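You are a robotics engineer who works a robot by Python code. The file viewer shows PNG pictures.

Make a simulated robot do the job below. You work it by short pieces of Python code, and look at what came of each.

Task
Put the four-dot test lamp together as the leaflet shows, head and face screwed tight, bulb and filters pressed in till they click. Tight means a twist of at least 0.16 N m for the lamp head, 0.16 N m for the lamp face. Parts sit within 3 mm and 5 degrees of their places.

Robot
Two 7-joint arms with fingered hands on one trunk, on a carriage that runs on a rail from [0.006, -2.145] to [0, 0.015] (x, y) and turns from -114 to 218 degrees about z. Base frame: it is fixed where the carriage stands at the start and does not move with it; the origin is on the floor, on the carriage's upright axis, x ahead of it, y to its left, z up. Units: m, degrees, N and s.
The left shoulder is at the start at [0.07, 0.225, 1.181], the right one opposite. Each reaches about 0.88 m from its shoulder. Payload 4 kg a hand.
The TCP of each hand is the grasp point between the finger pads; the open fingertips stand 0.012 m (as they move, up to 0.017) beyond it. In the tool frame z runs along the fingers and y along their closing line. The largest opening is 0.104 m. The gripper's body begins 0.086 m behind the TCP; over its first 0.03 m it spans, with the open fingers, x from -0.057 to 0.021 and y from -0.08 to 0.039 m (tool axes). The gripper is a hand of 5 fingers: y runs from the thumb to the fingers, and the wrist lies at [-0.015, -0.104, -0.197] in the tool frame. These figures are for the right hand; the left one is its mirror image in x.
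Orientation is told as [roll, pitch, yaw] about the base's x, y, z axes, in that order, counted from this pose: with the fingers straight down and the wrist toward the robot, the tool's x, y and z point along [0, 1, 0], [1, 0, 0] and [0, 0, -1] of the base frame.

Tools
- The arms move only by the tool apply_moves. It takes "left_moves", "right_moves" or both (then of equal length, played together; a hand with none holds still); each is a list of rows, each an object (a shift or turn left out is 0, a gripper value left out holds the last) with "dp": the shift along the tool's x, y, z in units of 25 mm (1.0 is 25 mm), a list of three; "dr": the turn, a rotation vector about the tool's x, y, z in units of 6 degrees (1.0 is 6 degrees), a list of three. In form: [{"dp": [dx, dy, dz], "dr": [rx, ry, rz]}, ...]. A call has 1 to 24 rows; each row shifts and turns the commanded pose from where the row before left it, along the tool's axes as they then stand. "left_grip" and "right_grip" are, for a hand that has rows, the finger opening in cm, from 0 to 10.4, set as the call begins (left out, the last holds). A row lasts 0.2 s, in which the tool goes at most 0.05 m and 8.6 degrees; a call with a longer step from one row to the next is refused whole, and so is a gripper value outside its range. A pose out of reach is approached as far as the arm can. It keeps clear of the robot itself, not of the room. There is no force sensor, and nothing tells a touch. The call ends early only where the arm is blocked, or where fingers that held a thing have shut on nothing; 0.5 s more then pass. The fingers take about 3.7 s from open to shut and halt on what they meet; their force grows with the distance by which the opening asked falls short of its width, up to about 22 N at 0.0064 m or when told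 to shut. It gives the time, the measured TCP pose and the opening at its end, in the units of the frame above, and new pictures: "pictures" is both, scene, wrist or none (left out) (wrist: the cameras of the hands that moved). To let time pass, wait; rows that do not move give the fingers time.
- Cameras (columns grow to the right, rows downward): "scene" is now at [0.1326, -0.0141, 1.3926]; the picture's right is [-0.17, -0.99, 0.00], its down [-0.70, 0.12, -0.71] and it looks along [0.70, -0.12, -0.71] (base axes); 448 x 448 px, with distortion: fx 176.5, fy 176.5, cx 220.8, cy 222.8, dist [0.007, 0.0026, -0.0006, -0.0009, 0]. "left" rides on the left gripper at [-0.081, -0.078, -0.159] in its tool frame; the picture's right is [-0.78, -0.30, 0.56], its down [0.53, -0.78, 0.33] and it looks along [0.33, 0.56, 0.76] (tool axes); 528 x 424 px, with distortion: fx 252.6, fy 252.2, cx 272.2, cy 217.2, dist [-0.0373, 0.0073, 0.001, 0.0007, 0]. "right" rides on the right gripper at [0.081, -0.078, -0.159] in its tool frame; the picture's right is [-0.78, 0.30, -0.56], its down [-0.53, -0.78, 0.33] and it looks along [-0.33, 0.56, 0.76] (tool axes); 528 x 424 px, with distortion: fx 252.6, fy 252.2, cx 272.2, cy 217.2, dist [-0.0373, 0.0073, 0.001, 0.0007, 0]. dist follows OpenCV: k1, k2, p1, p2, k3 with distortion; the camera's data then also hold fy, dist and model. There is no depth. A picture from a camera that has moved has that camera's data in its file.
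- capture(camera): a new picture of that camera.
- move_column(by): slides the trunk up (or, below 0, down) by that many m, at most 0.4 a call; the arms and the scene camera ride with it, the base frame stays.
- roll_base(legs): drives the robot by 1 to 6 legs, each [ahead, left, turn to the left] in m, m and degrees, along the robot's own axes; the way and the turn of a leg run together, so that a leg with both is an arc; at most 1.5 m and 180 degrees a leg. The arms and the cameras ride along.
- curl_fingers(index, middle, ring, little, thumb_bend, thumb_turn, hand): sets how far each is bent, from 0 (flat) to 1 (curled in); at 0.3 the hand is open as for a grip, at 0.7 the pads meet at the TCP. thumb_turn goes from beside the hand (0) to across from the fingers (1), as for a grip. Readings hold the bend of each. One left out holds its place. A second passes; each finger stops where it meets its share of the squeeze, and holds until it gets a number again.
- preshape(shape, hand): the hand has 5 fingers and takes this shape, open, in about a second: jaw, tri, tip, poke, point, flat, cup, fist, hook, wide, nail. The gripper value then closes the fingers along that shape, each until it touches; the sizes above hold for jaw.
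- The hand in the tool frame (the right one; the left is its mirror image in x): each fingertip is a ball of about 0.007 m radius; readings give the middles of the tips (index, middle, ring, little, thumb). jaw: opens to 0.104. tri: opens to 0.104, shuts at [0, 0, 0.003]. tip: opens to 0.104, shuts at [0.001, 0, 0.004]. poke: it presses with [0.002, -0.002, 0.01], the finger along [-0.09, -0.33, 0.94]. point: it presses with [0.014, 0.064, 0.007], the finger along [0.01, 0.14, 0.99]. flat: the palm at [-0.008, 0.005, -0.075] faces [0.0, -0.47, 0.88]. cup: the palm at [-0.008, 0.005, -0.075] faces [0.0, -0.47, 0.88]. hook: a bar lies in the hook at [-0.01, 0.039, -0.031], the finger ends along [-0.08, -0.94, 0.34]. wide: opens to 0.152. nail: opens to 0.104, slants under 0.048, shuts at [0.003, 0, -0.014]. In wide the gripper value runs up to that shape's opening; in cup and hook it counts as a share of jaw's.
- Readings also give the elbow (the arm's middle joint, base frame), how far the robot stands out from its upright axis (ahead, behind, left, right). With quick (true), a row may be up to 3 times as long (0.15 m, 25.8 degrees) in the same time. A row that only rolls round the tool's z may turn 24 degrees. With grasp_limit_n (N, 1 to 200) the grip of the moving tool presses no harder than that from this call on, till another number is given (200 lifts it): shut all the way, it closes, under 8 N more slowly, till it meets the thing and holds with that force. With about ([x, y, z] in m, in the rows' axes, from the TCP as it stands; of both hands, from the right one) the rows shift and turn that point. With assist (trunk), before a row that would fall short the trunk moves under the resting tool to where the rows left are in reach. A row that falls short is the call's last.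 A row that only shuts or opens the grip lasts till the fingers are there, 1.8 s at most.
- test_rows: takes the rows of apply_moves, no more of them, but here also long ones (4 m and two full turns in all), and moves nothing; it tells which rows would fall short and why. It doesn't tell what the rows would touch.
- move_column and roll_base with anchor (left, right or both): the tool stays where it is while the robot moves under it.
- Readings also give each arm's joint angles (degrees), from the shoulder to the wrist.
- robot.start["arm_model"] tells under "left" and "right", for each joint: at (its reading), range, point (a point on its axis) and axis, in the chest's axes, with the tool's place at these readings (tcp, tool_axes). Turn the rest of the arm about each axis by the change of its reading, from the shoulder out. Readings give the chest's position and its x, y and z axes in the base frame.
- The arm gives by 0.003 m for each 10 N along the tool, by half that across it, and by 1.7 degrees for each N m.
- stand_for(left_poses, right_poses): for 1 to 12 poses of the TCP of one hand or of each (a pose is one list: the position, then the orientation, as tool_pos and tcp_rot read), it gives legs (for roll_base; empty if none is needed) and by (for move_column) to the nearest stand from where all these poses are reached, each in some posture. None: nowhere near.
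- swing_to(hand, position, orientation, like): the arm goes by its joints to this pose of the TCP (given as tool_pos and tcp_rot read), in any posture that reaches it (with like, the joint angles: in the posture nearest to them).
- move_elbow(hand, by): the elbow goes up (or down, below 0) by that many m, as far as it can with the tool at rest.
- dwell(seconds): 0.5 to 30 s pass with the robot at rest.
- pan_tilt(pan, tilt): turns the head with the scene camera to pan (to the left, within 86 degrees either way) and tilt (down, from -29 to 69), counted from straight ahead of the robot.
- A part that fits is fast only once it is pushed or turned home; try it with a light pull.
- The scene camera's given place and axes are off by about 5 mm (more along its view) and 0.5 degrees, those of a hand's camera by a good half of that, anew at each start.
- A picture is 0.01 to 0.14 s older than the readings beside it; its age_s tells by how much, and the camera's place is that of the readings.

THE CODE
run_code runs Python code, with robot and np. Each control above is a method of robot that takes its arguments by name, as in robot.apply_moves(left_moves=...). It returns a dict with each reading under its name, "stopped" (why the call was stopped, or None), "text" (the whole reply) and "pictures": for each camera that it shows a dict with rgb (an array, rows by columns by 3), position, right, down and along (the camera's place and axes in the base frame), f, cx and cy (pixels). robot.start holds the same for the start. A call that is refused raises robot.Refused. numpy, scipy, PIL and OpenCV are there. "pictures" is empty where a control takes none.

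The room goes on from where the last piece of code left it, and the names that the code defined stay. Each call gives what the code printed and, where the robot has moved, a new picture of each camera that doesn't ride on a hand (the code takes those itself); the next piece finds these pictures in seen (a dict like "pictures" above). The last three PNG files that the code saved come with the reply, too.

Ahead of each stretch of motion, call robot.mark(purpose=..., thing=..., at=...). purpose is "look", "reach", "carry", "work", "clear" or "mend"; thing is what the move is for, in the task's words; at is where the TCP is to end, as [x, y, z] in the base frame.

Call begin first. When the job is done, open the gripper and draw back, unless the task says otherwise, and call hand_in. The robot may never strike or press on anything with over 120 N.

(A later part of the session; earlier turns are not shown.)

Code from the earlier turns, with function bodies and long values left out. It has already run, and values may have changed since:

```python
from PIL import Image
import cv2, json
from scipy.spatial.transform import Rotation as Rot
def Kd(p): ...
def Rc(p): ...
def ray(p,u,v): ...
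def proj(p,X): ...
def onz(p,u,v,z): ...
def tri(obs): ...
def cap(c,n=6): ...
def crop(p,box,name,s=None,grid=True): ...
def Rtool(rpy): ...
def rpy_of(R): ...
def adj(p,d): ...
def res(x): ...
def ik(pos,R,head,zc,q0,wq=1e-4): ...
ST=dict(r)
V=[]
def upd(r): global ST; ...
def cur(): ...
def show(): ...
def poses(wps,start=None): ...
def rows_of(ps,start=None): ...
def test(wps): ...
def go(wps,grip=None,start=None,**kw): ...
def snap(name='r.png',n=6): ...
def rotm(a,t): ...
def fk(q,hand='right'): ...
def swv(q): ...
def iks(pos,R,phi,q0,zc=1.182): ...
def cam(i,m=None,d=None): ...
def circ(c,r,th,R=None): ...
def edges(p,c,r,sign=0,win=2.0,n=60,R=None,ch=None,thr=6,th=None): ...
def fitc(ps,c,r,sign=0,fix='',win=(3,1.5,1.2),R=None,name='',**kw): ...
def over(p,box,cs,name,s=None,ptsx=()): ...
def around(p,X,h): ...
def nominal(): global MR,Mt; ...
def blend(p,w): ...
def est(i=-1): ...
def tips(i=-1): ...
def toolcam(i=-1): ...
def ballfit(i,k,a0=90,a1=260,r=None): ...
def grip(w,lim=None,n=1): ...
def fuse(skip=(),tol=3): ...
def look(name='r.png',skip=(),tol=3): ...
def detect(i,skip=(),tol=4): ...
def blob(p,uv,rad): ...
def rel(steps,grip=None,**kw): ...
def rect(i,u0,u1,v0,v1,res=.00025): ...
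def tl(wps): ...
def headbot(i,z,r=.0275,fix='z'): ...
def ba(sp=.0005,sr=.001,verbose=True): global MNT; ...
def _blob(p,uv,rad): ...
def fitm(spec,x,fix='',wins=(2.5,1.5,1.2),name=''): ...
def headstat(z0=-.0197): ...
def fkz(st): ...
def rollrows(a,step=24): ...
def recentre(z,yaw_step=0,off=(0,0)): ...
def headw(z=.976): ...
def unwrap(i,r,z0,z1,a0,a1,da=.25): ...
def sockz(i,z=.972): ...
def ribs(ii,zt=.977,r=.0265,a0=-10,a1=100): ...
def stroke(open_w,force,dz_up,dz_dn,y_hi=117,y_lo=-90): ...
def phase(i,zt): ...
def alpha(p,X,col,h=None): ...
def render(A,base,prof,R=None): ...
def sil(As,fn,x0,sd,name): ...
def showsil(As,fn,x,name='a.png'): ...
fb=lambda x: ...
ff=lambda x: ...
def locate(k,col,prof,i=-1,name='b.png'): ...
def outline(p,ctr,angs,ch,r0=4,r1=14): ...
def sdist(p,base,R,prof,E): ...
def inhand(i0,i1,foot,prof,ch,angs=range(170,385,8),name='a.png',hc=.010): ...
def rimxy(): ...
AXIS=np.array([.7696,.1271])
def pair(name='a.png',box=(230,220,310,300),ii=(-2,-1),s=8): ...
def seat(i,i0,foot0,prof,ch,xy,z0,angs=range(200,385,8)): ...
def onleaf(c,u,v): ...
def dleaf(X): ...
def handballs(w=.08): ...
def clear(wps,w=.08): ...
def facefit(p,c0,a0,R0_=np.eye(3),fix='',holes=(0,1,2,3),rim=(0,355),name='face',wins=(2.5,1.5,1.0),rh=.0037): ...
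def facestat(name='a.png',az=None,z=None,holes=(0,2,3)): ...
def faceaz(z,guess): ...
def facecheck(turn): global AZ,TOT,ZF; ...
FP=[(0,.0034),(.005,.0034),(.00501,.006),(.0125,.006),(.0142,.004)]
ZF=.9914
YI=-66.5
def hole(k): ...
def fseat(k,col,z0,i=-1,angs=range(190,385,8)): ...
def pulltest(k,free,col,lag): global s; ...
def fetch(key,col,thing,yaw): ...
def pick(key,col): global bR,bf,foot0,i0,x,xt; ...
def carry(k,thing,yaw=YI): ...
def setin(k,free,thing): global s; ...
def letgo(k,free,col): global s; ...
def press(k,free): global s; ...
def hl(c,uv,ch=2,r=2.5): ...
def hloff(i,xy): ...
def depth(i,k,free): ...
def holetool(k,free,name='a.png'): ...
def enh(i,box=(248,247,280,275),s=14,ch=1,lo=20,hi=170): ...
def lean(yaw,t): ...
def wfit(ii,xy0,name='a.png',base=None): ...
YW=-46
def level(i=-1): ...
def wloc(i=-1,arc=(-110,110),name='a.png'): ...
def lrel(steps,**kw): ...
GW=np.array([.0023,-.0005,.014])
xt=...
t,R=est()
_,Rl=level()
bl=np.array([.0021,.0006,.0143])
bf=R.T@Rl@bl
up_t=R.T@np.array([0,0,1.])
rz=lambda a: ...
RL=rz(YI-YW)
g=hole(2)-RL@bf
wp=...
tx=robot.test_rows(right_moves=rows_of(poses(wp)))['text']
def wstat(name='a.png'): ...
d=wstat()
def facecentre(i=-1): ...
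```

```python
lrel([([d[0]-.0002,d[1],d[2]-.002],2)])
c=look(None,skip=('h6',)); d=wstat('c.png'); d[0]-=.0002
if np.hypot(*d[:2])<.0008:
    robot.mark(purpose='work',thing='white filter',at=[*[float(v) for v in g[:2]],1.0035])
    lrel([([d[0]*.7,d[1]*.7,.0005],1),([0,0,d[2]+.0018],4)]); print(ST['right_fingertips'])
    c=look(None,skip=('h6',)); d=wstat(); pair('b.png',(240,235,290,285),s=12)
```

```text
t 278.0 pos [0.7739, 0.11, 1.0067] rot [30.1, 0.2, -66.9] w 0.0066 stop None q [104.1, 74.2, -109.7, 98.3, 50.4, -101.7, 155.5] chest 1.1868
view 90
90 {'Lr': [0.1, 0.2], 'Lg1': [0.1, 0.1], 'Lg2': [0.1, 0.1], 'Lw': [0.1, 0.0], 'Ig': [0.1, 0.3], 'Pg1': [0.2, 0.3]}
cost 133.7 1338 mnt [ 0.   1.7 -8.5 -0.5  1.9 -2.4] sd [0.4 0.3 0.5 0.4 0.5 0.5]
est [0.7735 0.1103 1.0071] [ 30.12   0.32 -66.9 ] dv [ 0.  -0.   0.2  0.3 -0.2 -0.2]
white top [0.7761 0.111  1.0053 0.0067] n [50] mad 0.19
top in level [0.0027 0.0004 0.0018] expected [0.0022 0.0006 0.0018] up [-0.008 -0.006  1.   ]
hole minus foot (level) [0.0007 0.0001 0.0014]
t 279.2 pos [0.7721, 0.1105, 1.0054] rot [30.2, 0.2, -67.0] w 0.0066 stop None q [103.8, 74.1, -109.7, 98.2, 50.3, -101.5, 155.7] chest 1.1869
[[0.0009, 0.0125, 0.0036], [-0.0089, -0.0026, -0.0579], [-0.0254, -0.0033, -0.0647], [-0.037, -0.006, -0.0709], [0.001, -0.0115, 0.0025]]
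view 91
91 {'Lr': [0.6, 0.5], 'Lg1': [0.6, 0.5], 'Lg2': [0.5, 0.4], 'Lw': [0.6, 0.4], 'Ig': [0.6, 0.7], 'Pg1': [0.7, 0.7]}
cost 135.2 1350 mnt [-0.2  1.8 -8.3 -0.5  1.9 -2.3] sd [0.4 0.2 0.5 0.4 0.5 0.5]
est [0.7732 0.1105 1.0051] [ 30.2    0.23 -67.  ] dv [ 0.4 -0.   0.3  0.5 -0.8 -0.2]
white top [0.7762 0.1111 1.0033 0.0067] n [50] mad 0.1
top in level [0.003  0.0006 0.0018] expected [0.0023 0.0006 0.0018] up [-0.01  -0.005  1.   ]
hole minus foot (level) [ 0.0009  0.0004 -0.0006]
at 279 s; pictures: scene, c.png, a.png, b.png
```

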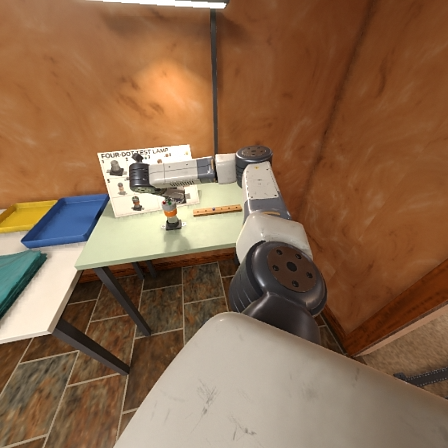

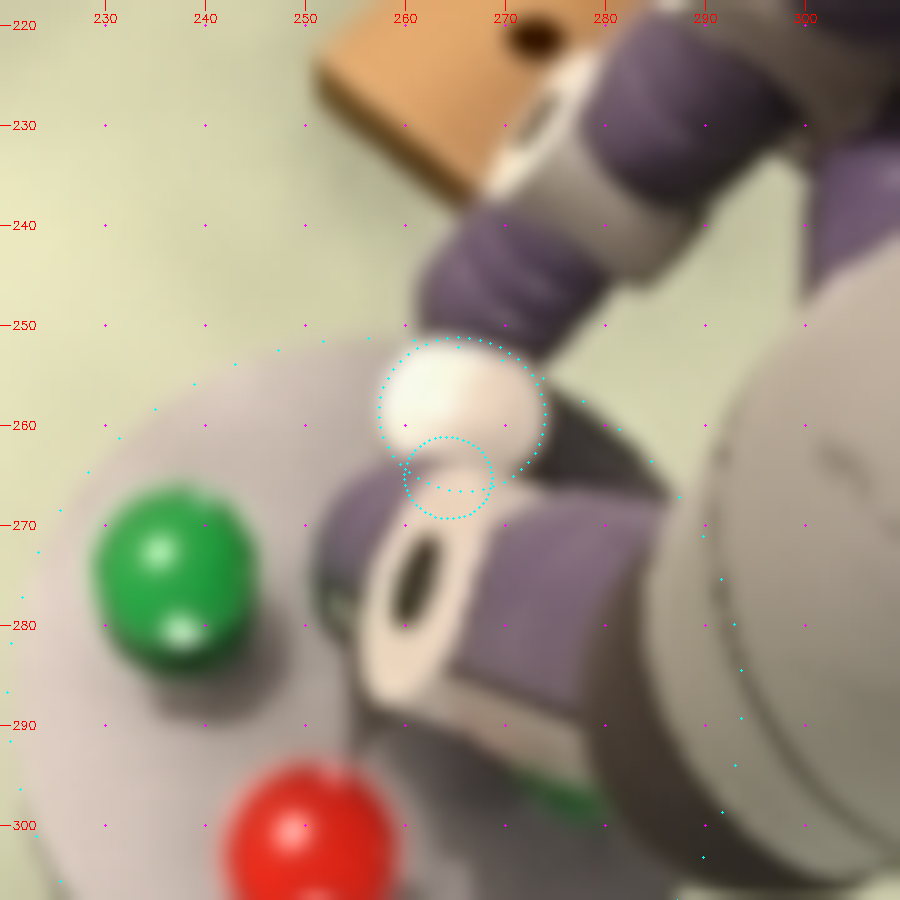

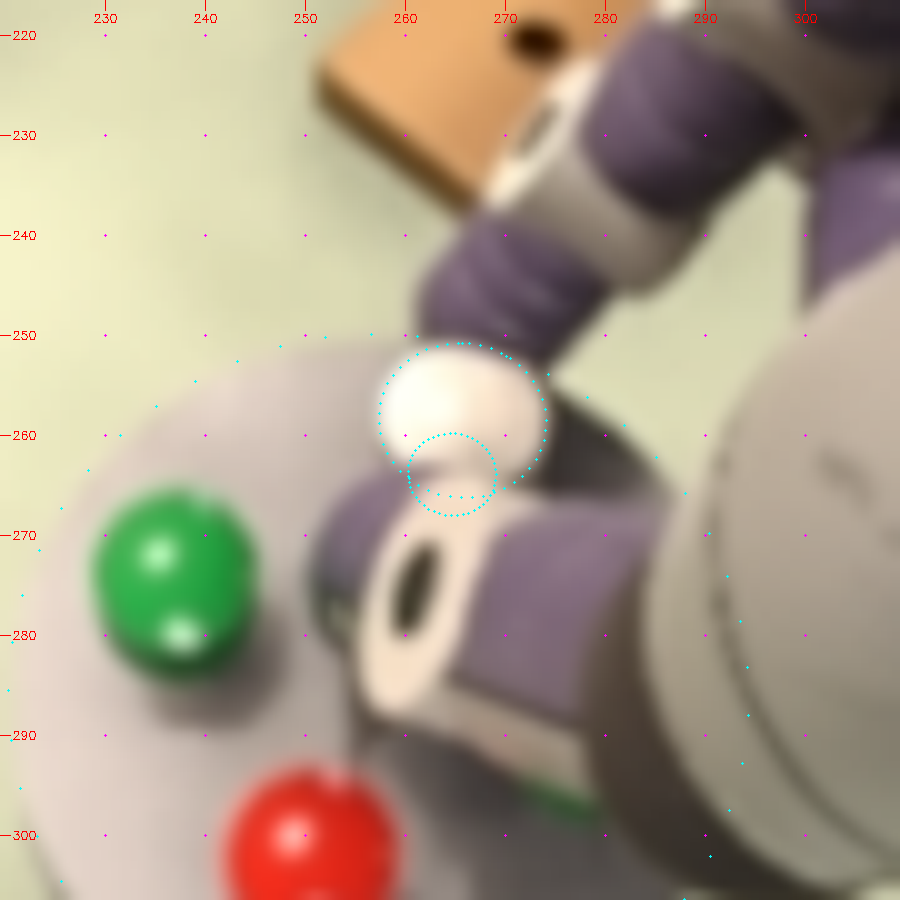

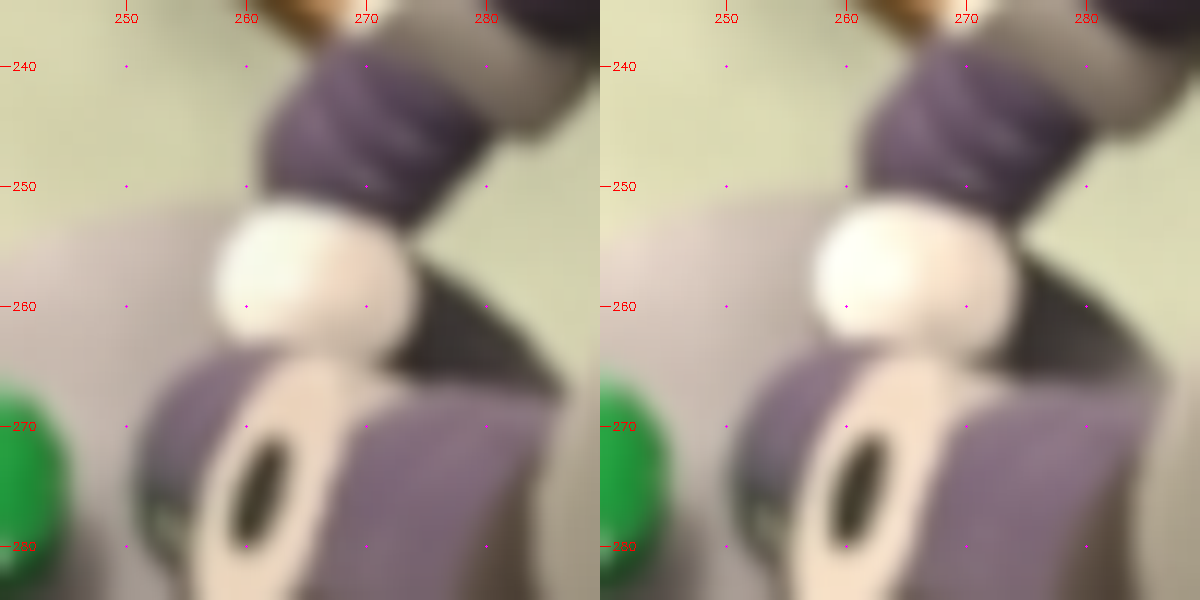

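```python
lrel([([.0004,.0001,-.0015],1),([.0007,.0003,0],1),([0,0,.0022],3)]); print(ST['right_fingertips'])
c=look(None,skip=('h6',)); d=wstat(); pair('b.png',(240,235,290,285),s=12)
```

```text
t 280.3 pos [0.775, 0.1112, 1.0032] rot [30.2, 0.2, -66.9] w 0.0066 stop None q [103.6, 74.1, -109.7, 97.9, 50.3, -101.2, 155.7] chest 1.1868
[[0.0009, 0.0125, 0.0036], [-0.0089, -0.0026, -0.0579], [-0.0254, -0.0033, -0.0647], [-0.037, -0.006, -0.0709], [0.001, -0.0115, 0.0025]]
view 92
92 {'Lr': [-0.5, 0.6], 'Lg1': [-0.5, 0.7], 'Lg2': [-0.4, 0.6], 'Lw': [-0.4, 0.5], 'Ig': [-0.8, 0.7], 'Pg1': [-0.8, 0.9]}
cost 137.3 1362 mnt [-0.2  1.8 -8.3 -0.4  2.  -2.3] sd [0.3 0.2 0.4 0.4 0.5 0.5]
est [0.7743 0.1106 1.0038] [ 30.17   0.26 -66.95] dv [ 0.2 -0.8  0.1 -0.  -0.4 -0.8]
white top [0.7771 0.1113 1.002  0.0068] n [50] mad 0.11
top in level [0.0029 0.0005 0.0018] expected [0.0023 0.0006 0.0018] up [-0.009 -0.006  1.   ]
hole minus foot (level) [-0.0001  0.0001 -0.0019]
at 280 s; pictures: scene, a.png, b.png
```

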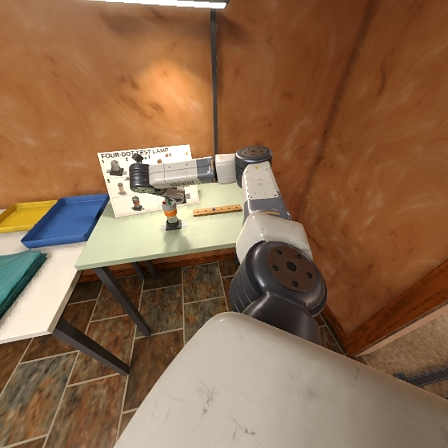

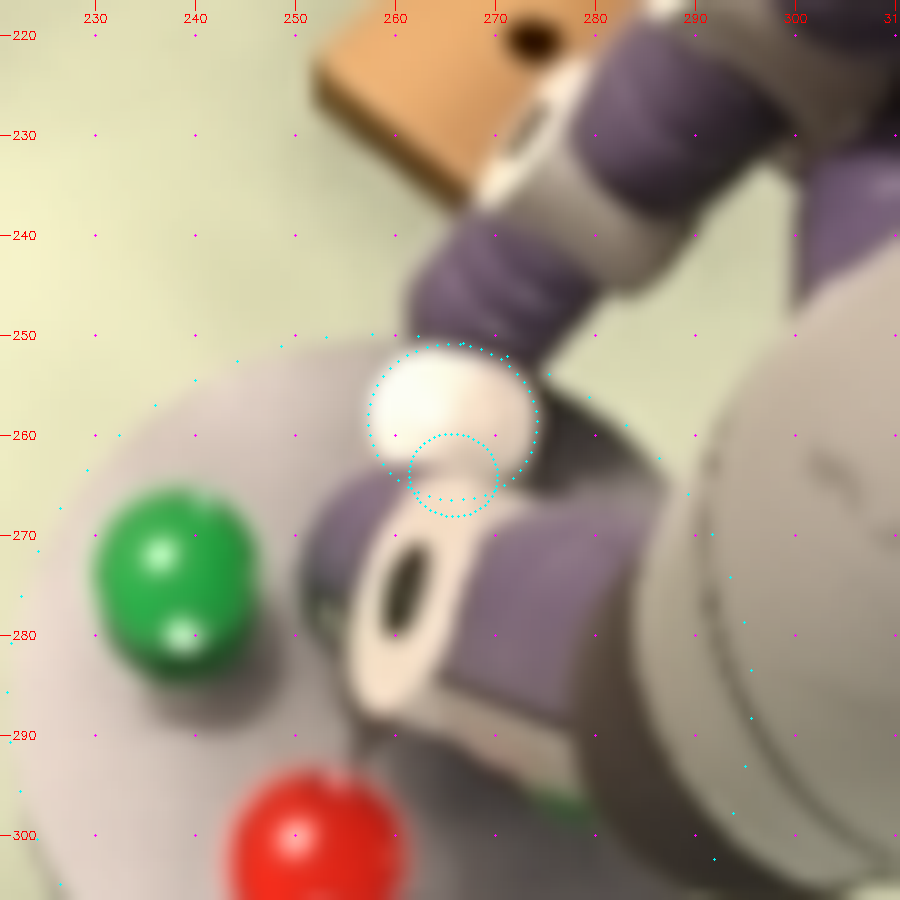

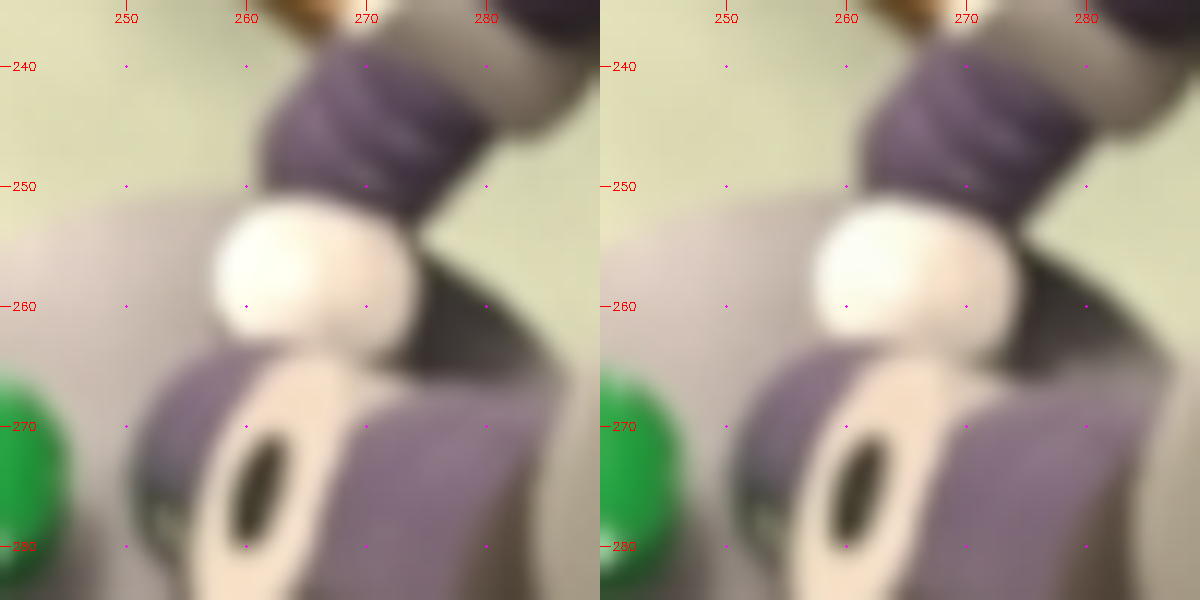

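```python
lrel([([0,0,.0008],1)])
c=look(None,skip=('h6',)); d=wstat(None)
grip(1.8,200)
c=look(None,skip=('h6',)); t,R=est()
a=fitc([c],hole(2)+[0,0,.010],.0065,-1,fix='z',ch=[.3,0,.7],th=np.radians(YI+np.linspace(-150,150,50)),name='white top',thr=4); print(hole(2))
over(c,around(c,hole(2)+[0,0,.005],30),[[*hole(2)[:2],.989+z,r] for z,r in FP[2:4]],'a.png',14);
```

```text
t 280.6 pos [0.7749, 0.1112, 1.0031] rot [30.3, 0.4, -66.9] w 0.0066 stop None q [103.5, 74.1, -109.7, 97.9, 50.3, -101.2, 155.7] chest 1.1869
view 93
93 {'h5': [-0.2, 0.5], 'Lr': [-0.6, 0.7], 'Lg1': [-0.6, 0.8], 'Lg2': [-0.5, 0.7], 'Lw': [-0.5, 0.6], 'Ig': [-0.8, 0.8], 'Pg1': [-0.9, 0.9]}
cost 139.4 1376 mnt [-0.2  1.8 -8.3 -0.4  2.  -2.4] sd [0.3 0.2 0.4 0.4 0.5 0.5]
est [0.7742 0.1105 1.0037] [ 30.22   0.35 -66.92] dv [ 0.2 -0.9  0.1 -0.4 -0.4 -0.5]
white top [0.7771 0.1111 1.0019 0.0067] n [50] mad 0.11
top in level [0.0029 0.0006 0.0018] expected [0.0023 0.0006 0.0018] up [-0.01  -0.008  1.   ]
hole minus foot (level) [-0.     0.    -0.002]
t 281.8 pos [0.7748, 0.1112, 1.0032] rot [30.3, 0.4, -66.9] w 0.0179 stop None q [103.4, 74.1, -109.7, 98.0, 50.3, -101.1, 155.7] chest 1.1868
[[0.0005, 0.0176, 0.0054], [-0.0089, -0.0026, -0.0579]] [0.0027, -0.0165, 0.0031] [0.61, 1.0, 1.0, 1.0, 0.62, 1.0]
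view 94
94 {'Lr': [-0.6, -0.4], 'Lg1': [-0.6, -0.4], 'Lg2': [-0.5, -0.4], 'Lw': [-0.6, -0.4], 'Ig': [-0.8, -0.8], 'Pg1': [-1.0, -0.7]}
cost 140.8 1388 mnt [-0.1  1.7 -8.4 -0.4  2.  -2.4] sd [0.3 0.2 0.4 0.4 0.5 0.5]
est [0.7744 0.1106 1.003 ] [ 30.18   0.39 -66.92] dv [-0.3 -0.2 -0.6 -0.4  0.7  0. ]
white top [0.7766 0.1114 1.0014 0.0066] n [49] mad 0.11
[0.77657811 0.11105145 0.9914    ]
at 282 s; pictures: scene, a.png
```

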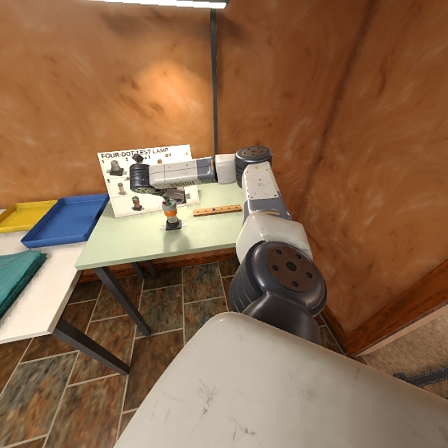

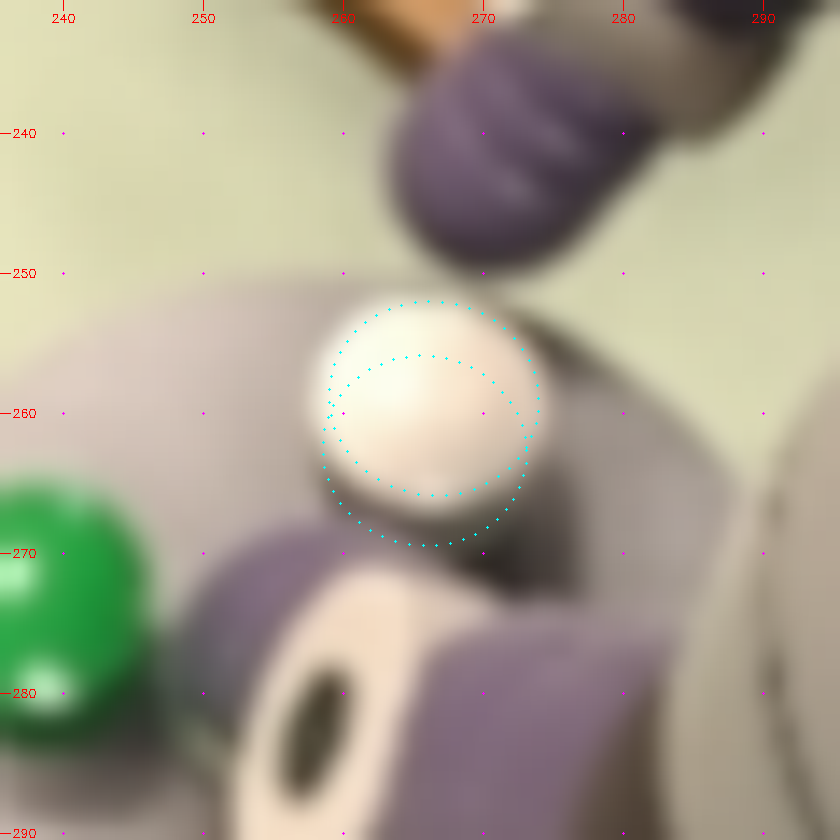

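```python
import inspect
print(est())
```

```text
(array([0.77441923, 0.11060328, 1.00295814]), array([[ 0.79663298,  0.39193101,  0.46018037],
       [ 0.33565134, -0.91996922,  0.20247178],
       [ 0.50270675, -0.00683554, -0.86442999]]))
at 282 s; pictures: none, as the robot has not moved
```

```python
c=look('r.png',skip=('h6',)); s=holetool(2,()); print(ST['right_fingertips'], hole(2))
```

```text
view 95
95 {'Lr': [-0.5, -0.4], 'Lg1': [-0.5, -0.4], 'Lg2': [-0.4, -0.3], 'Lw': [-0.5, -0.3], 'Ig': [-0.7, -0.7], 'Pg1': [-0.8, -0.6]}
cost 142.0 1400 mnt [ 0.   1.7 -8.6 -0.3  1.9 -2.4] sd [0.3 0.2 0.4 0.4 0.5 0.5]
est [0.7745 0.1106 1.003 ] [ 30.19   0.39 -66.92] dv [-0.2 -0.1 -0.5 -0.3  0.6  0.1]
hole in tool [-0.0041  0.0006  0.011 ] minus foot [ 0.0011 -0.0001 -0.0025]
[[0.0005, 0.0176, 0.0054], [-0.0089, -0.0026, -0.0579], [-0.0254, -0.0033, -0.0647], [-0.037, -0.006, -0.0709], [0.0027, -0.0165, 0.0031]] [0.77657811 0.11105145 0.9914    ]
at 282 s; pictures: r.png, a.png
```

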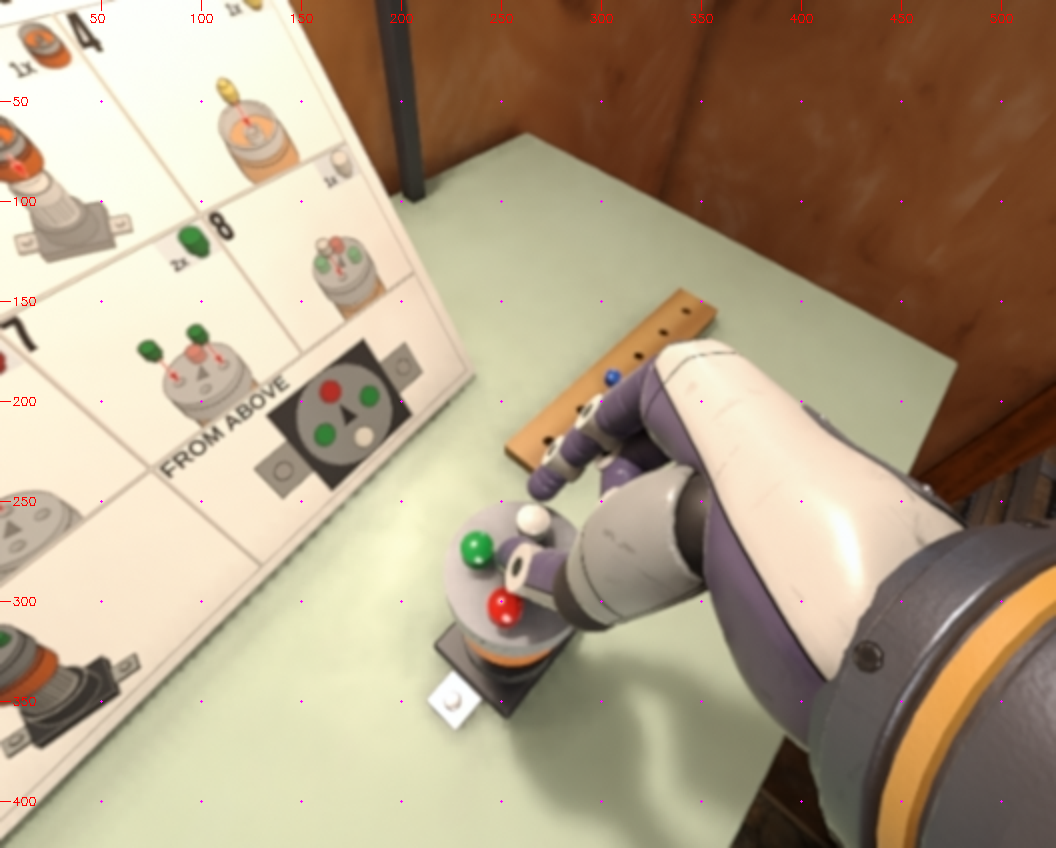

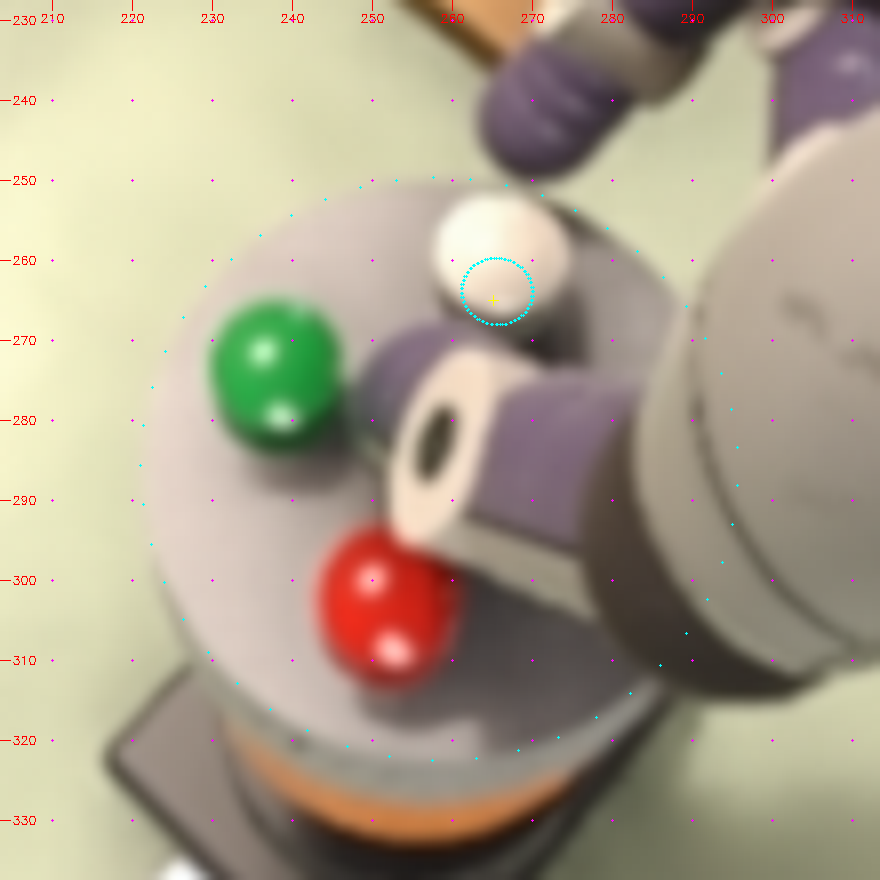

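```python
t,R=est()
robot.mark(purpose='work',thing='white filter',at=[float(hole(2)[0]),float(hole(2)[1]),1.0105])
go([(t+[0,0,.012],R,.006),([*hole(2)[:2],1.018],[0,0,YI],.01)],start=est())
c=look(None,skip=('h6',)); s=holetool(2,()); print(ST['right_fingertips'])
```

```text
t 283.5 pos [0.776, 0.1122, 1.0181] rot [-0.4, -0.1, -66.4] w 0.0183 stop None q [105.5, 61.7, -109.2, 70.3, 69.7, -110.9, 125.7] chest 1.1868
  err mm [-0.6  1.1  0.1] rows 6
view 96
96 {'h1': [0.6, -0.3], 'h2': [0.5, -0.3], 'h4': [0.6, -0.3], 'h5': [0.6, -0.3], 'Lr': [0.6, -0.4], 'Lg1': [0.6, -0.3], 'Lg2': [0.6, -0.3], 'Lw': [0.7, -0.4], 'Ig': [0.6, -0.6], 'Pg1': [0.6, -0.4]}
cost 144.0 1420 mnt [ 0.   1.7 -8.6 -0.3  1.9 -2.4] sd [0.3 0.2 0.4 0.4 0.5 0.5]
est [0.7762 0.1122 1.0176] [-3.700e-01 -1.000e-02 -6.648e+01] dv [ 0.1  0.1 -0.5  1.5 -0.2 -0. ]
hole in tool [-0.0001  0.0012  0.0262] minus foot [0.0051 0.0006 0.0127]
[[-0.0005, 0.0163, 0.0034], [-0.0088, -0.0042, -0.0473], [-0.0248, -0.0066, -0.0545], [-0.0362, -0.0082, -0.0623], [0.0001, -0.0172, 0.0022]]
at 284 s; pictures: scene, a.png
```

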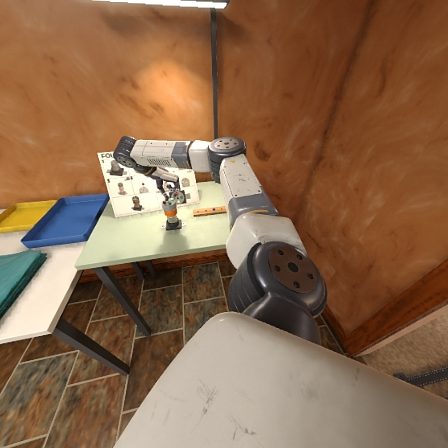

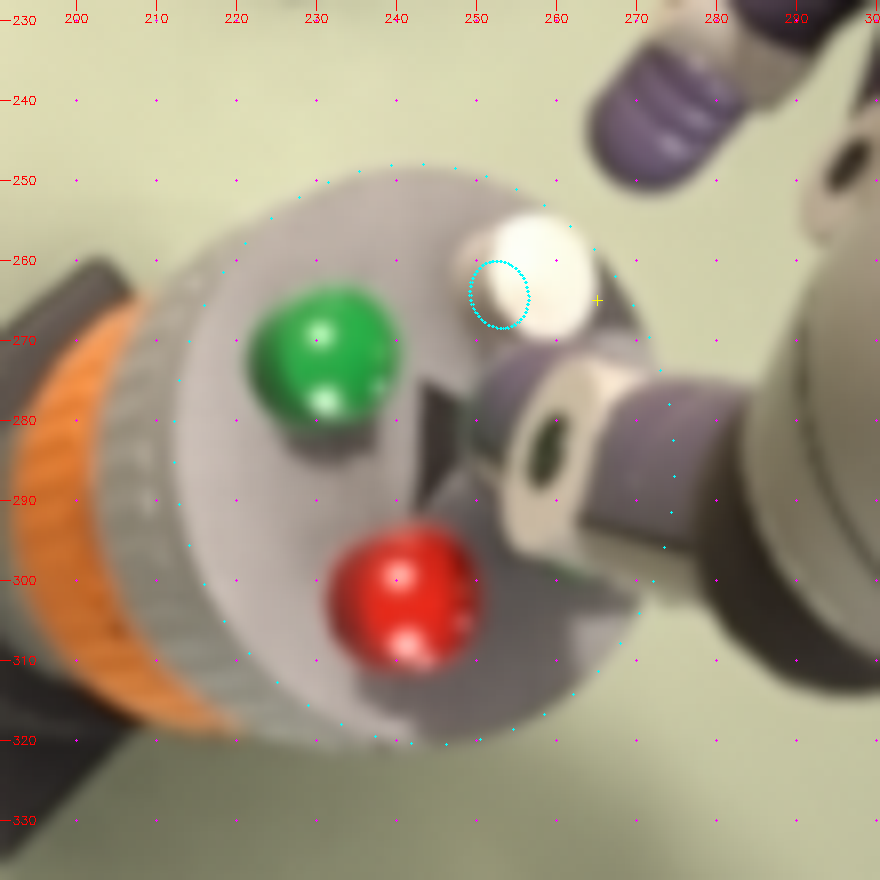

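```python
h=press(2,()); print(h)
```

```text
t 285.8 pos [0.7775, 0.1091, 1.0116] rot [0.2, 0.2, -66.5] w 0.0001 stop None q [104.5, 62.3, -108.9, 70.7, 69.3, -109.8, 126.2] chest 1.1867
[[0.0005, 0.0062, 0.0043], [-0.0085, -0.004, -0.0527], [-0.0252, -0.0062, -0.0596], [-0.0368, -0.0072, -0.0657], [0.0007, -0.0035, 0.0033]]
view 97
97 {'h1': [0.0, -0.2], 'h2': [-0.1, -0.1], 'h4': [-0.1, -0.0], 'h5': [-0.1, -0.0], 'Lr': [0.1, -0.0], 'Lg1': [0.1, -0.1], 'Lg2': [0.0, -0.0], 'Lw': [0.1, -0.1], 'Ig': [0.3, 0.4], 'Pg1': [0.5, 0.1]}
cost 145.2 1440 mnt [ 0.   1.7 -8.6 -0.4  1.9 -2.4] sd [0.3 0.2 0.4 0.4 0.5 0.5]
est [0.7767 0.1096 1.0117] [  0.25   0.22 -66.47] dv [-0.2  0.3  0.4  0.1  0.  -0.1]
hole in tool [ 0.0003 -0.0013  0.0203] minus foot [ 0.0055 -0.0019  0.0069]
0.020326459657961815
at 286 s; pictures: scene, c.png
```

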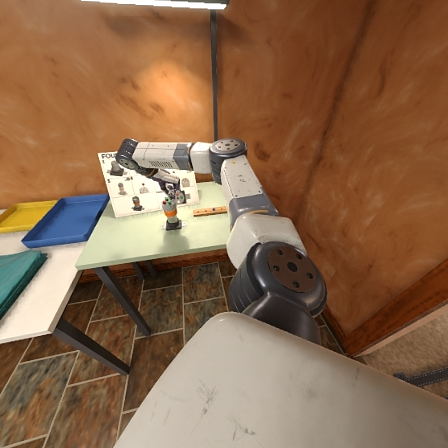

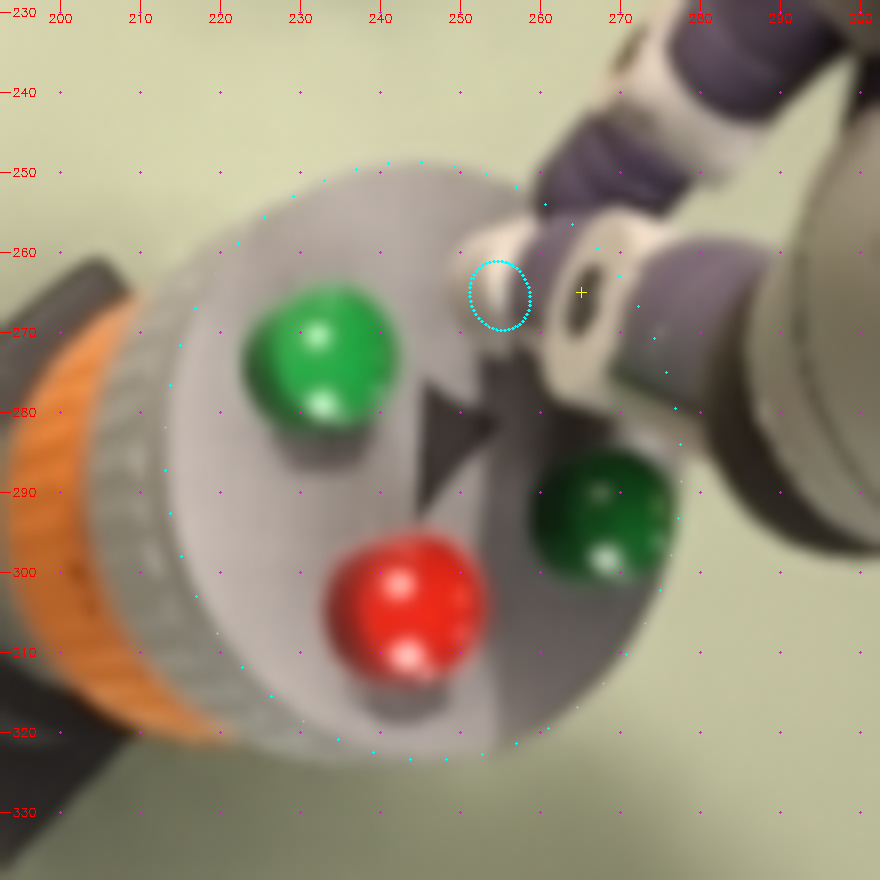

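```python
for i in range(60,len(V)):
    t,R=est(i); 
    if 1.008<t[2]<1.02 and R[2,2]<-.99: print(i,t.round(4),{k:(np.round(v,4).tolist() if k in('w','t','pos') else '') for k,v in V[i].items()} if isinstance(V[i],dict) else '')
```

```text
64 [0.7512 0.1185 1.0133] {'position': '', 'right': '', 'down': '', 'along': '', 'f': '', 'cx': '', 'cy': '', 'fy': '', 'dist': '', 'model': '', 'age_s': '', 'rgb': '', 'avg': '', 'tcp': '', 'R': '', 'st': '', 'cpos': '', 'cR': ''}
65 [0.7536 0.1194 1.0087] {'position': '', 'right': '', 'down': '', 'along': '', 'f': '', 'cx': '', 'cy': '', 'fy': '', 'dist': '', 'model': '', 'age_s': '', 'rgb': '', 'avg': '', 'tcp': '', 'R': '', 'st': '', 'cpos': '', 'cR': ''}
67 [0.7547 0.1186 1.0144] {'position': '', 'right': '', 'down': '', 'along': '', 'f': '', 'cx': '', 'cy': '', 'fy': '', 'dist': '', 'model': '', 'age_s': '', 'rgb': '', 'avg': '', 'tcp': '', 'R': '', 'st': '', 'cpos': '', 'cR': ''}
68 [0.754  0.1197 1.0107] {'position': '', 'right': '', 'down': '', 'along': '', 'f': '', 'cx': '', 'cy': '', 'fy': '', 'dist': '', 'model': '', 'age_s': '', 'rgb': '', 'avg': '', 'tcp': '', 'R': '', 'st': '', 'cpos': '', 'cR': ''}
74 [0.785  0.1328 1.0119] {'position': '', 'right': '', 'down': '', 'along': '', 'f': '', 'cx': '', 'cy': '', 'fy': '', 'dist': '', 'model': '', 'age_s': '', 'rgb': '', 'avg': '', 'tcp': '', 'R': '', 'st': '', 'cpos': '', 'cR': ''}
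75 [0.785  0.1328 1.008 ] {'position': '', 'right': '', 'down': '', 'along': '', 'f': '', 'cx': '', 'cy': '', 'fy': '', 'dist': '', 'model': '', 'age_s': '', 'rgb': '', 'avg': '', 'tcp': '', 'R': '', 'st': '', 'cpos': '', 'cR': ''}
76 [0.785  0.1327 1.0081] {'position': '', 'right': '', 'down': '', 'along': '', 'f': '', 'cx': '', 'cy': '', 'fy': '', 'dist': '', 'model': '', 'age_s': '', 'rgb': '', 'avg': '', 'tcp': '', 'R': '', 'st': '', 'cpos': '', 'cR': ''}
78 [0.7864 0.1332 1.0092] {'position': '', 'right': '', 'down': '', 'along': '', 'f': '', 'cx': '', 'cy': '', 'fy': '', 'dist': '', 'model': '', 'age_s': '', 'rgb': '', 'avg': '', 'tcp': '', 'R': '', 'st': '', 'cpos': '', 'cR': ''}
80 [0.7846 0.1337 1.0167] {'position': '', 'right': '', 'down': '', 'along': '', 'f': '', 'cx': '', 'cy': '', 'fy': '', 'dist': '', 'model': '', 'age_s': '', 'rgb': '', 'avg': '', 'tcp': '', 'R': '', 'st': '', 'cpos': '', 'cR': ''}
81 [0.787  0.1332 1.0108] {'position': '', 'right': '', 'down': '', 'along': '', 'f': '', 'cx': '', 'cy': '', 'fy': '', 'dist': '', 'model': '', 'age_s': '', 'rgb': '', 'avg': '', 'tcp': '', 'R': '', 'st': '', 'cpos': '', 'cR': ''}
83 [0.7853 0.1334 1.0084] {'position': '', 'right': '', 'down': '', 'along': '', 'f': '', 'cx': '', 'cy': '', 'fy': '', 'dist': '', 'model': '', 'age_s': '', 'rgb': '', 'avg': '', 'tcp': '', 'R': '', 'st': '', 'cpos': '', 'cR': ''}
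96 [0.7763 0.1122 1.0176] {'position': '', 'right': '', 'down': '', 'along': '', 'f': '', 'cx': '', 'cy': '', 'fy': '', 'dist': '', 'model': '', 'age_s': '', 'rgb': '', 'avg': '', 'tcp': '', 'R': '', 'st': '', 'cpos': '', 'cR': ''}
97 [0.7767 0.1096 1.0117] {'position': '', 'right': '', 'down': '', 'along': '', 'f': '', 'cx': '', 'cy': '', 'fy': '', 'dist': '', 'model': '', 'age_s': '', 'rgb': '', 'avg': '', 'tcp': '', 'R': '', 'st': '', 'cpos': '', 'cR': ''}
at 286 s; pictures: none, as the robot has not moved
```

```python
for i in range(64,len(V)):
    t,R=est(i); st=V[i]['st']
    if t[2]<1.02: print(i,t.round(4),np.round(V[i]['tcp'],4),round(R[2,2],3),st['right_fingertips'][0],st['right_fingertips'][4])
pair('b.png',(235,240,280,285),ii=(68,81,97),s=11)
```

```text
64 [0.7512 0.1185 1.0133] [0.7513 0.1176 1.0139] -1.0 [0.0013, 0.0088, 0.0033] [-0.0003, -0.0138, 0.0019]
65 [0.7536 0.1194 1.0087] [0.7536 0.1191 1.0089] -1.0 [0.0013, 0.0088, 0.0033] [-0.0003, -0.0138, 0.0019]
66 [0.7541 0.1186 1.0035] [0.7536 0.1191 1.0031] -1.0 [0.0013, 0.0088, 0.0033] [-0.0003, -0.0138, 0.0019]
67 [0.7547 0.1186 1.0144] [0.7545 0.1188 1.0137] -1.0 [0.0015, 0.0162, 0.0045] [0.0001, -0.017, 0.0026]
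68 [0.754  0.1197 1.0107] [0.7534 0.12   1.0111] -1.0 [0.0017, 0.0054, 0.0038] [-0.0027, -0.004, 0.003]
69 [0.753  0.1184 1.0044] [0.7528 0.1186 1.0047] -1.0 [0.0006, 0.0097, 0.004] [0.0, -0.0124, 0.0024]
70 [0.7525 0.1189 1.0069] [0.7524 0.1181 1.0059] -1.0 [0.0002, 0.0114, 0.0044] [0.0003, -0.012, 0.0028]
71 [ 0.7461 -0.2251  0.8944] [ 0.7467 -0.2251  0.8943] -1.0 [0.0001, 0.019, 0.0033] [-0.0002, -0.0191, 0.003]
72 [ 0.7458 -0.2249  0.8765] [ 0.7469 -0.2253  0.8768] -1.0 [0.0001, 0.019, 0.0033] [-0.0002, -0.0191, 0.003]
73 [ 0.7458 -0.2252  0.8765] [ 0.7468 -0.2256  0.8768] -1.0 [0.0017, 0.0098, 0.0036] [0.0002, -0.0131, 0.0027]
74 [0.785  0.1328 1.0119] [0.7855 0.1331 1.0117] -1.0 [0.0017, 0.0098, 0.0036] [0.0002, -0.0131, 0.0027]
75 [0.785  0.1328 1.008 ] [0.785  0.1319 1.0088] -1.0 [0.0017, 0.0098, 0.0036] [0.0002, -0.0131, 0.0027]
76 [0.785  0.1327 1.0081] [0.785  0.1318 1.0088] -1.0 [0.0017, 0.0098, 0.0036] [0.0002, -0.0131, 0.0027]
77 [0.7855 0.1337 1.0068] [0.7855 0.1331 1.0066] -1.0 [0.0017, 0.0098, 0.0036] [0.0002, -0.0131, 0.0027]
78 [0.7864 0.1332 1.0092] [0.7862 0.1331 1.0096] -0.996 [0.0017, 0.0098, 0.0036] [0.0002, -0.0131, 0.0027]
79 [0.7852 0.1325 1.0037] [0.7858 0.1327 1.003 ] -0.996 [0.0017, 0.0098, 0.0036] [0.0006, -0.0131, 0.0027]
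80 [0.7846 0.1337 1.0167] [0.785  0.1327 1.0178] -1.0 [-0.0001, 0.0159, 0.0039] [0.0004, -0.0169, 0.003]
81 [0.787  0.1332 1.0108] [0.7873 0.1332 1.0114] -1.0 [0.0019, 0.003, 0.0036] [-0.002, -0.005, 0.0029]
82 [0.7848 0.1334 1.0044] [0.7849 0.1332 1.0044] -1.0 [0.0002, 0.0119, 0.0042] [0.0, -0.0116, 0.0031]
83 [0.7853 0.1334 1.0084] [0.7852 0.1327 1.0083] -1.0 [0.0009, 0.0088, 0.0031] [-0.0007, -0.0102, 0.0028]
84 [ 1.013  -0.064   0.8947] [ 1.0133 -0.0644  0.8953] -0.87 [0.0001, 0.0187, 0.0038] [-0.0002, -0.0184, 0.0022]
85 [ 1.0149 -0.0607  0.8749] [ 1.0144 -0.0608  0.8757] -0.87 [0.0001, 0.0187, 0.0038] [-0.0002, -0.0184, 0.0022]
86 [ 1.0138 -0.0627  0.8767] [ 1.0135 -0.0624  0.8771] -0.87 [0.0001, 0.0187, 0.0038] [-0.0002, -0.0184, 0.0022]
87 [ 1.0142 -0.0612  0.8759] [ 1.015  -0.0613  0.8764] -0.87 [0.0001, 0.0187, 0.0038] [-0.0002, -0.0184, 0.0022]
88 [ 1.0142 -0.0614  0.876 ] [ 1.015  -0.0615  0.8765] -0.87 [0.0006, 0.0105, 0.0037] [-0.0003, -0.0105, 0.0029]
89 [0.7733 0.1097 1.0132] [0.7735 0.11   1.0124] -0.864 [0.0006, 0.0105, 0.0037] [0.001, -0.0115, 0.0025]
90 [0.7735 0.1103 1.0071] [0.7739 0.11   1.0067] -0.865 [0.0006, 0.0105, 0.0037] [0.001, -0.0115, 0.0025]
91 [0.7734 0.1106 1.0051] [0.7721 0.1105 1.0054] -0.864 [0.0009, 0.0125, 0.0036] [0.001, -0.0115, 0.0025]
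92 [0.7744 0.1107 1.0039] [0.775  0.1112 1.0032] -0.864 [0.0009, 0.0125, 0.0036] [0.001, -0.0115, 0.0025]
93 [0.7743 0.1106 1.0038] [0.7749 0.1112 1.0031] -0.864 [0.0009, 0.0125, 0.0036] [0.001, -0.0115, 0.0025]
94 [0.7745 0.1106 1.003 ] [0.7748 0.1112 1.0032] -0.864 [0.0005, 0.0176, 0.0054] [0.0027, -0.0165, 0.0031]
95 [0.7745 0.1106 1.003 ] [0.7748 0.1112 1.0032] -0.864 [0.0005, 0.0176, 0.0054] [0.0027, -0.0165, 0.0031]
96 [0.7763 0.1122 1.0176] [0.776  0.1122 1.0181] -1.0 [-0.0005, 0.0163, 0.0034] [0.0001, -0.0172, 0.0022]
97 [0.7767 0.1096 1.0117] [0.7775 0.1091 1.0116] -1.0 [0.0005, 0.0062, 0.0043] [0.0007, -0.0035, 0.0033]
at 286 s; pictures: b.png
```

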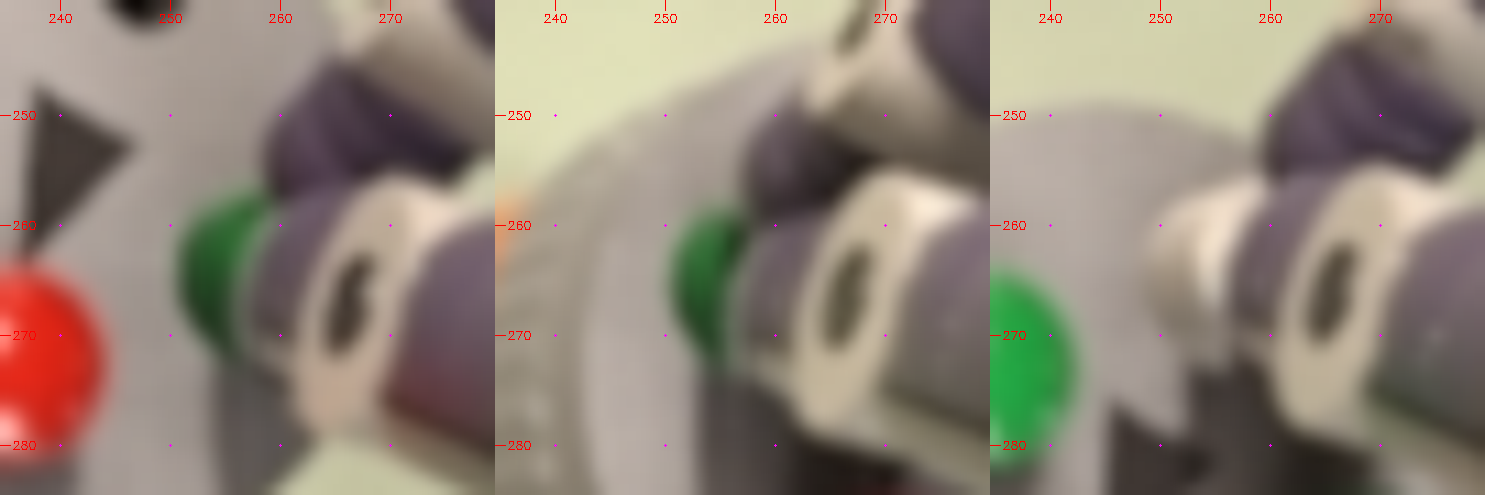

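```python
def warp(i,H,z,r=.014,n=420):
    c=cam(i); a=np.radians(YI); ex=np.array([np.cos(a),np.sin(a),0]); ey=np.array([-np.sin(a),np.cos(a),0])
    g=np.linspace(-r,r,n); U,W=np.meshgrid(g,g)
    P=np.r_[H[:2],z]+U[...,None]*(-ey)+W[...,None]*(-ex)
    u=proj(c,P.reshape(-1,3)).reshape(n,n,2).astype(np.float32)
    im=cv2.remap(np.asarray(V[i]['avg']).astype(np.float32),u[...,0],u[...,1],cv2.INTER_CUBIC).clip(0,255).astype(np.uint8)
    for rr in (.0065,): cv2.circle(im,(n//2,n//2),int(rr/r*n/2),(0,255,255),1)
    return im
Image.fromarray(np.vstack([np.hstack([warp(i,hole(k),ZF) for i,k in ((67,1),(80,3),(96,2))]),np.hstack([warp(i,hole(k),ZF) for i,k in ((68,1),(81,3),(97,2))])])).save('b.png')
```

```text
at 286 s; pictures: b.png
```

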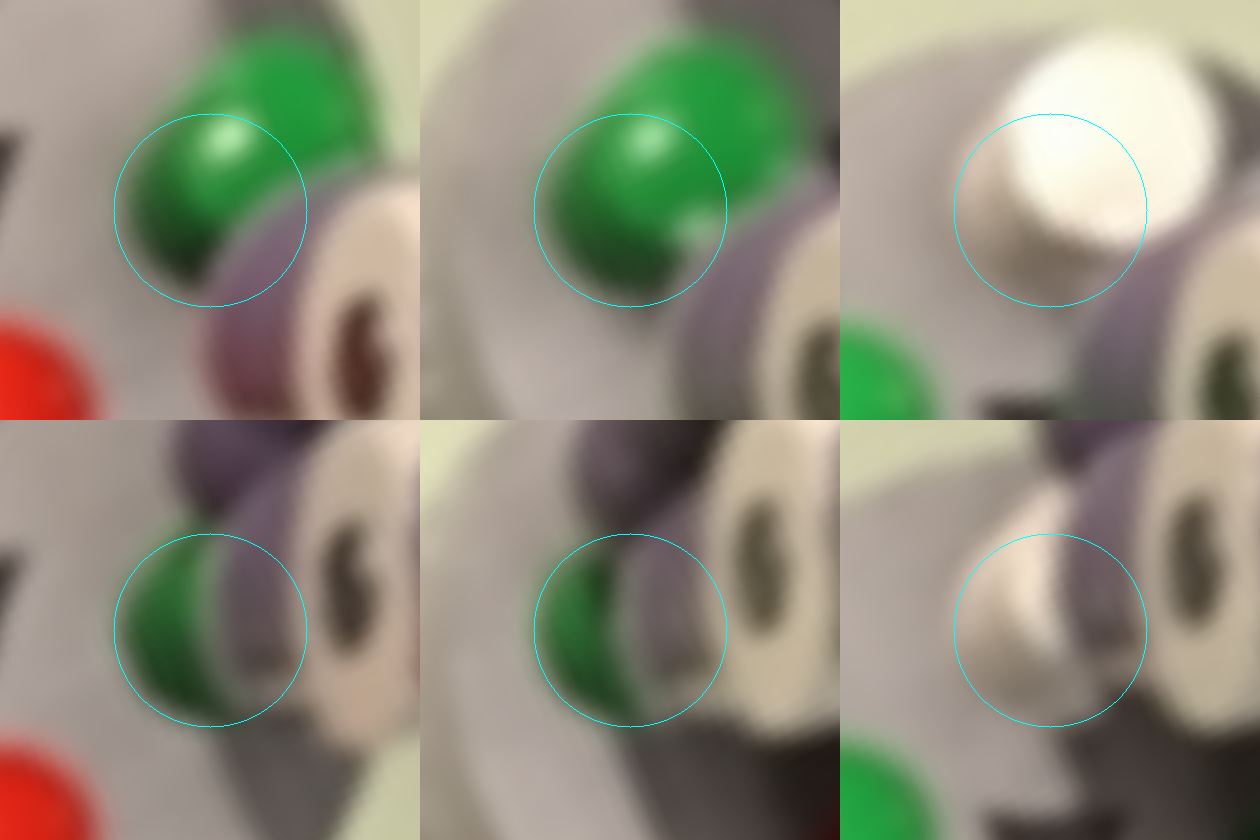

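```python
rel([([0,0,.0015],2)]); print(ST['right_fingertips'])
c=look(None,skip=('h6',)); s=holetool(2,(),'c.png')
Image.fromarray(np.hstack([warp(i,hole(2),ZF) for i in (96,97,98)])).save('b.png')
```

```text
t 286.6 pos [0.7774, 0.1092, 1.0114] rot [0.3, 0.2, -66.5] w 0.0001 stop None q [104.5, 62.3, -108.8, 70.8, 69.2, -109.8, 126.3] chest 1.1867
[[0.0006, 0.0064, 0.0048], [-0.0085, -0.0039, -0.0518], [-0.0247, -0.0064, -0.0595], [-0.0372, -0.0066, -0.065], [0.0007, -0.0035, 0.0033]]
view 98
98 {'h1': [-0.1, -0.2], 'h2': [-0.1, -0.1], 'h4': [-0.2, -0.1], 'h5': [-0.1, -0.0], 'Lr': [-0.0, -0.0], 'Lg1': [0.0, -0.1], 'Lg2': [-0.1, -0.1], 'Lw': [0.0, -0.1], 'Ig': [0.0, 0.3], 'Pg1': [0.3, 0.2]}
cost 146.3 1460 mnt [ 0.   1.7 -8.6 -0.4  1.9 -2.4] sd [0.3 0.2 0.4 0.4 0.5 0.5]
est [0.7766 0.1096 1.0115] [  0.35   0.24 -66.49] dv [-0.2  0.2  0.4  0.3  0.  -0.2]
hole in tool [ 0.0003 -0.0012  0.0201] minus foot [ 0.0056 -0.0019  0.0066]
at 287 s; pictures: scene, c.png, b.png
```

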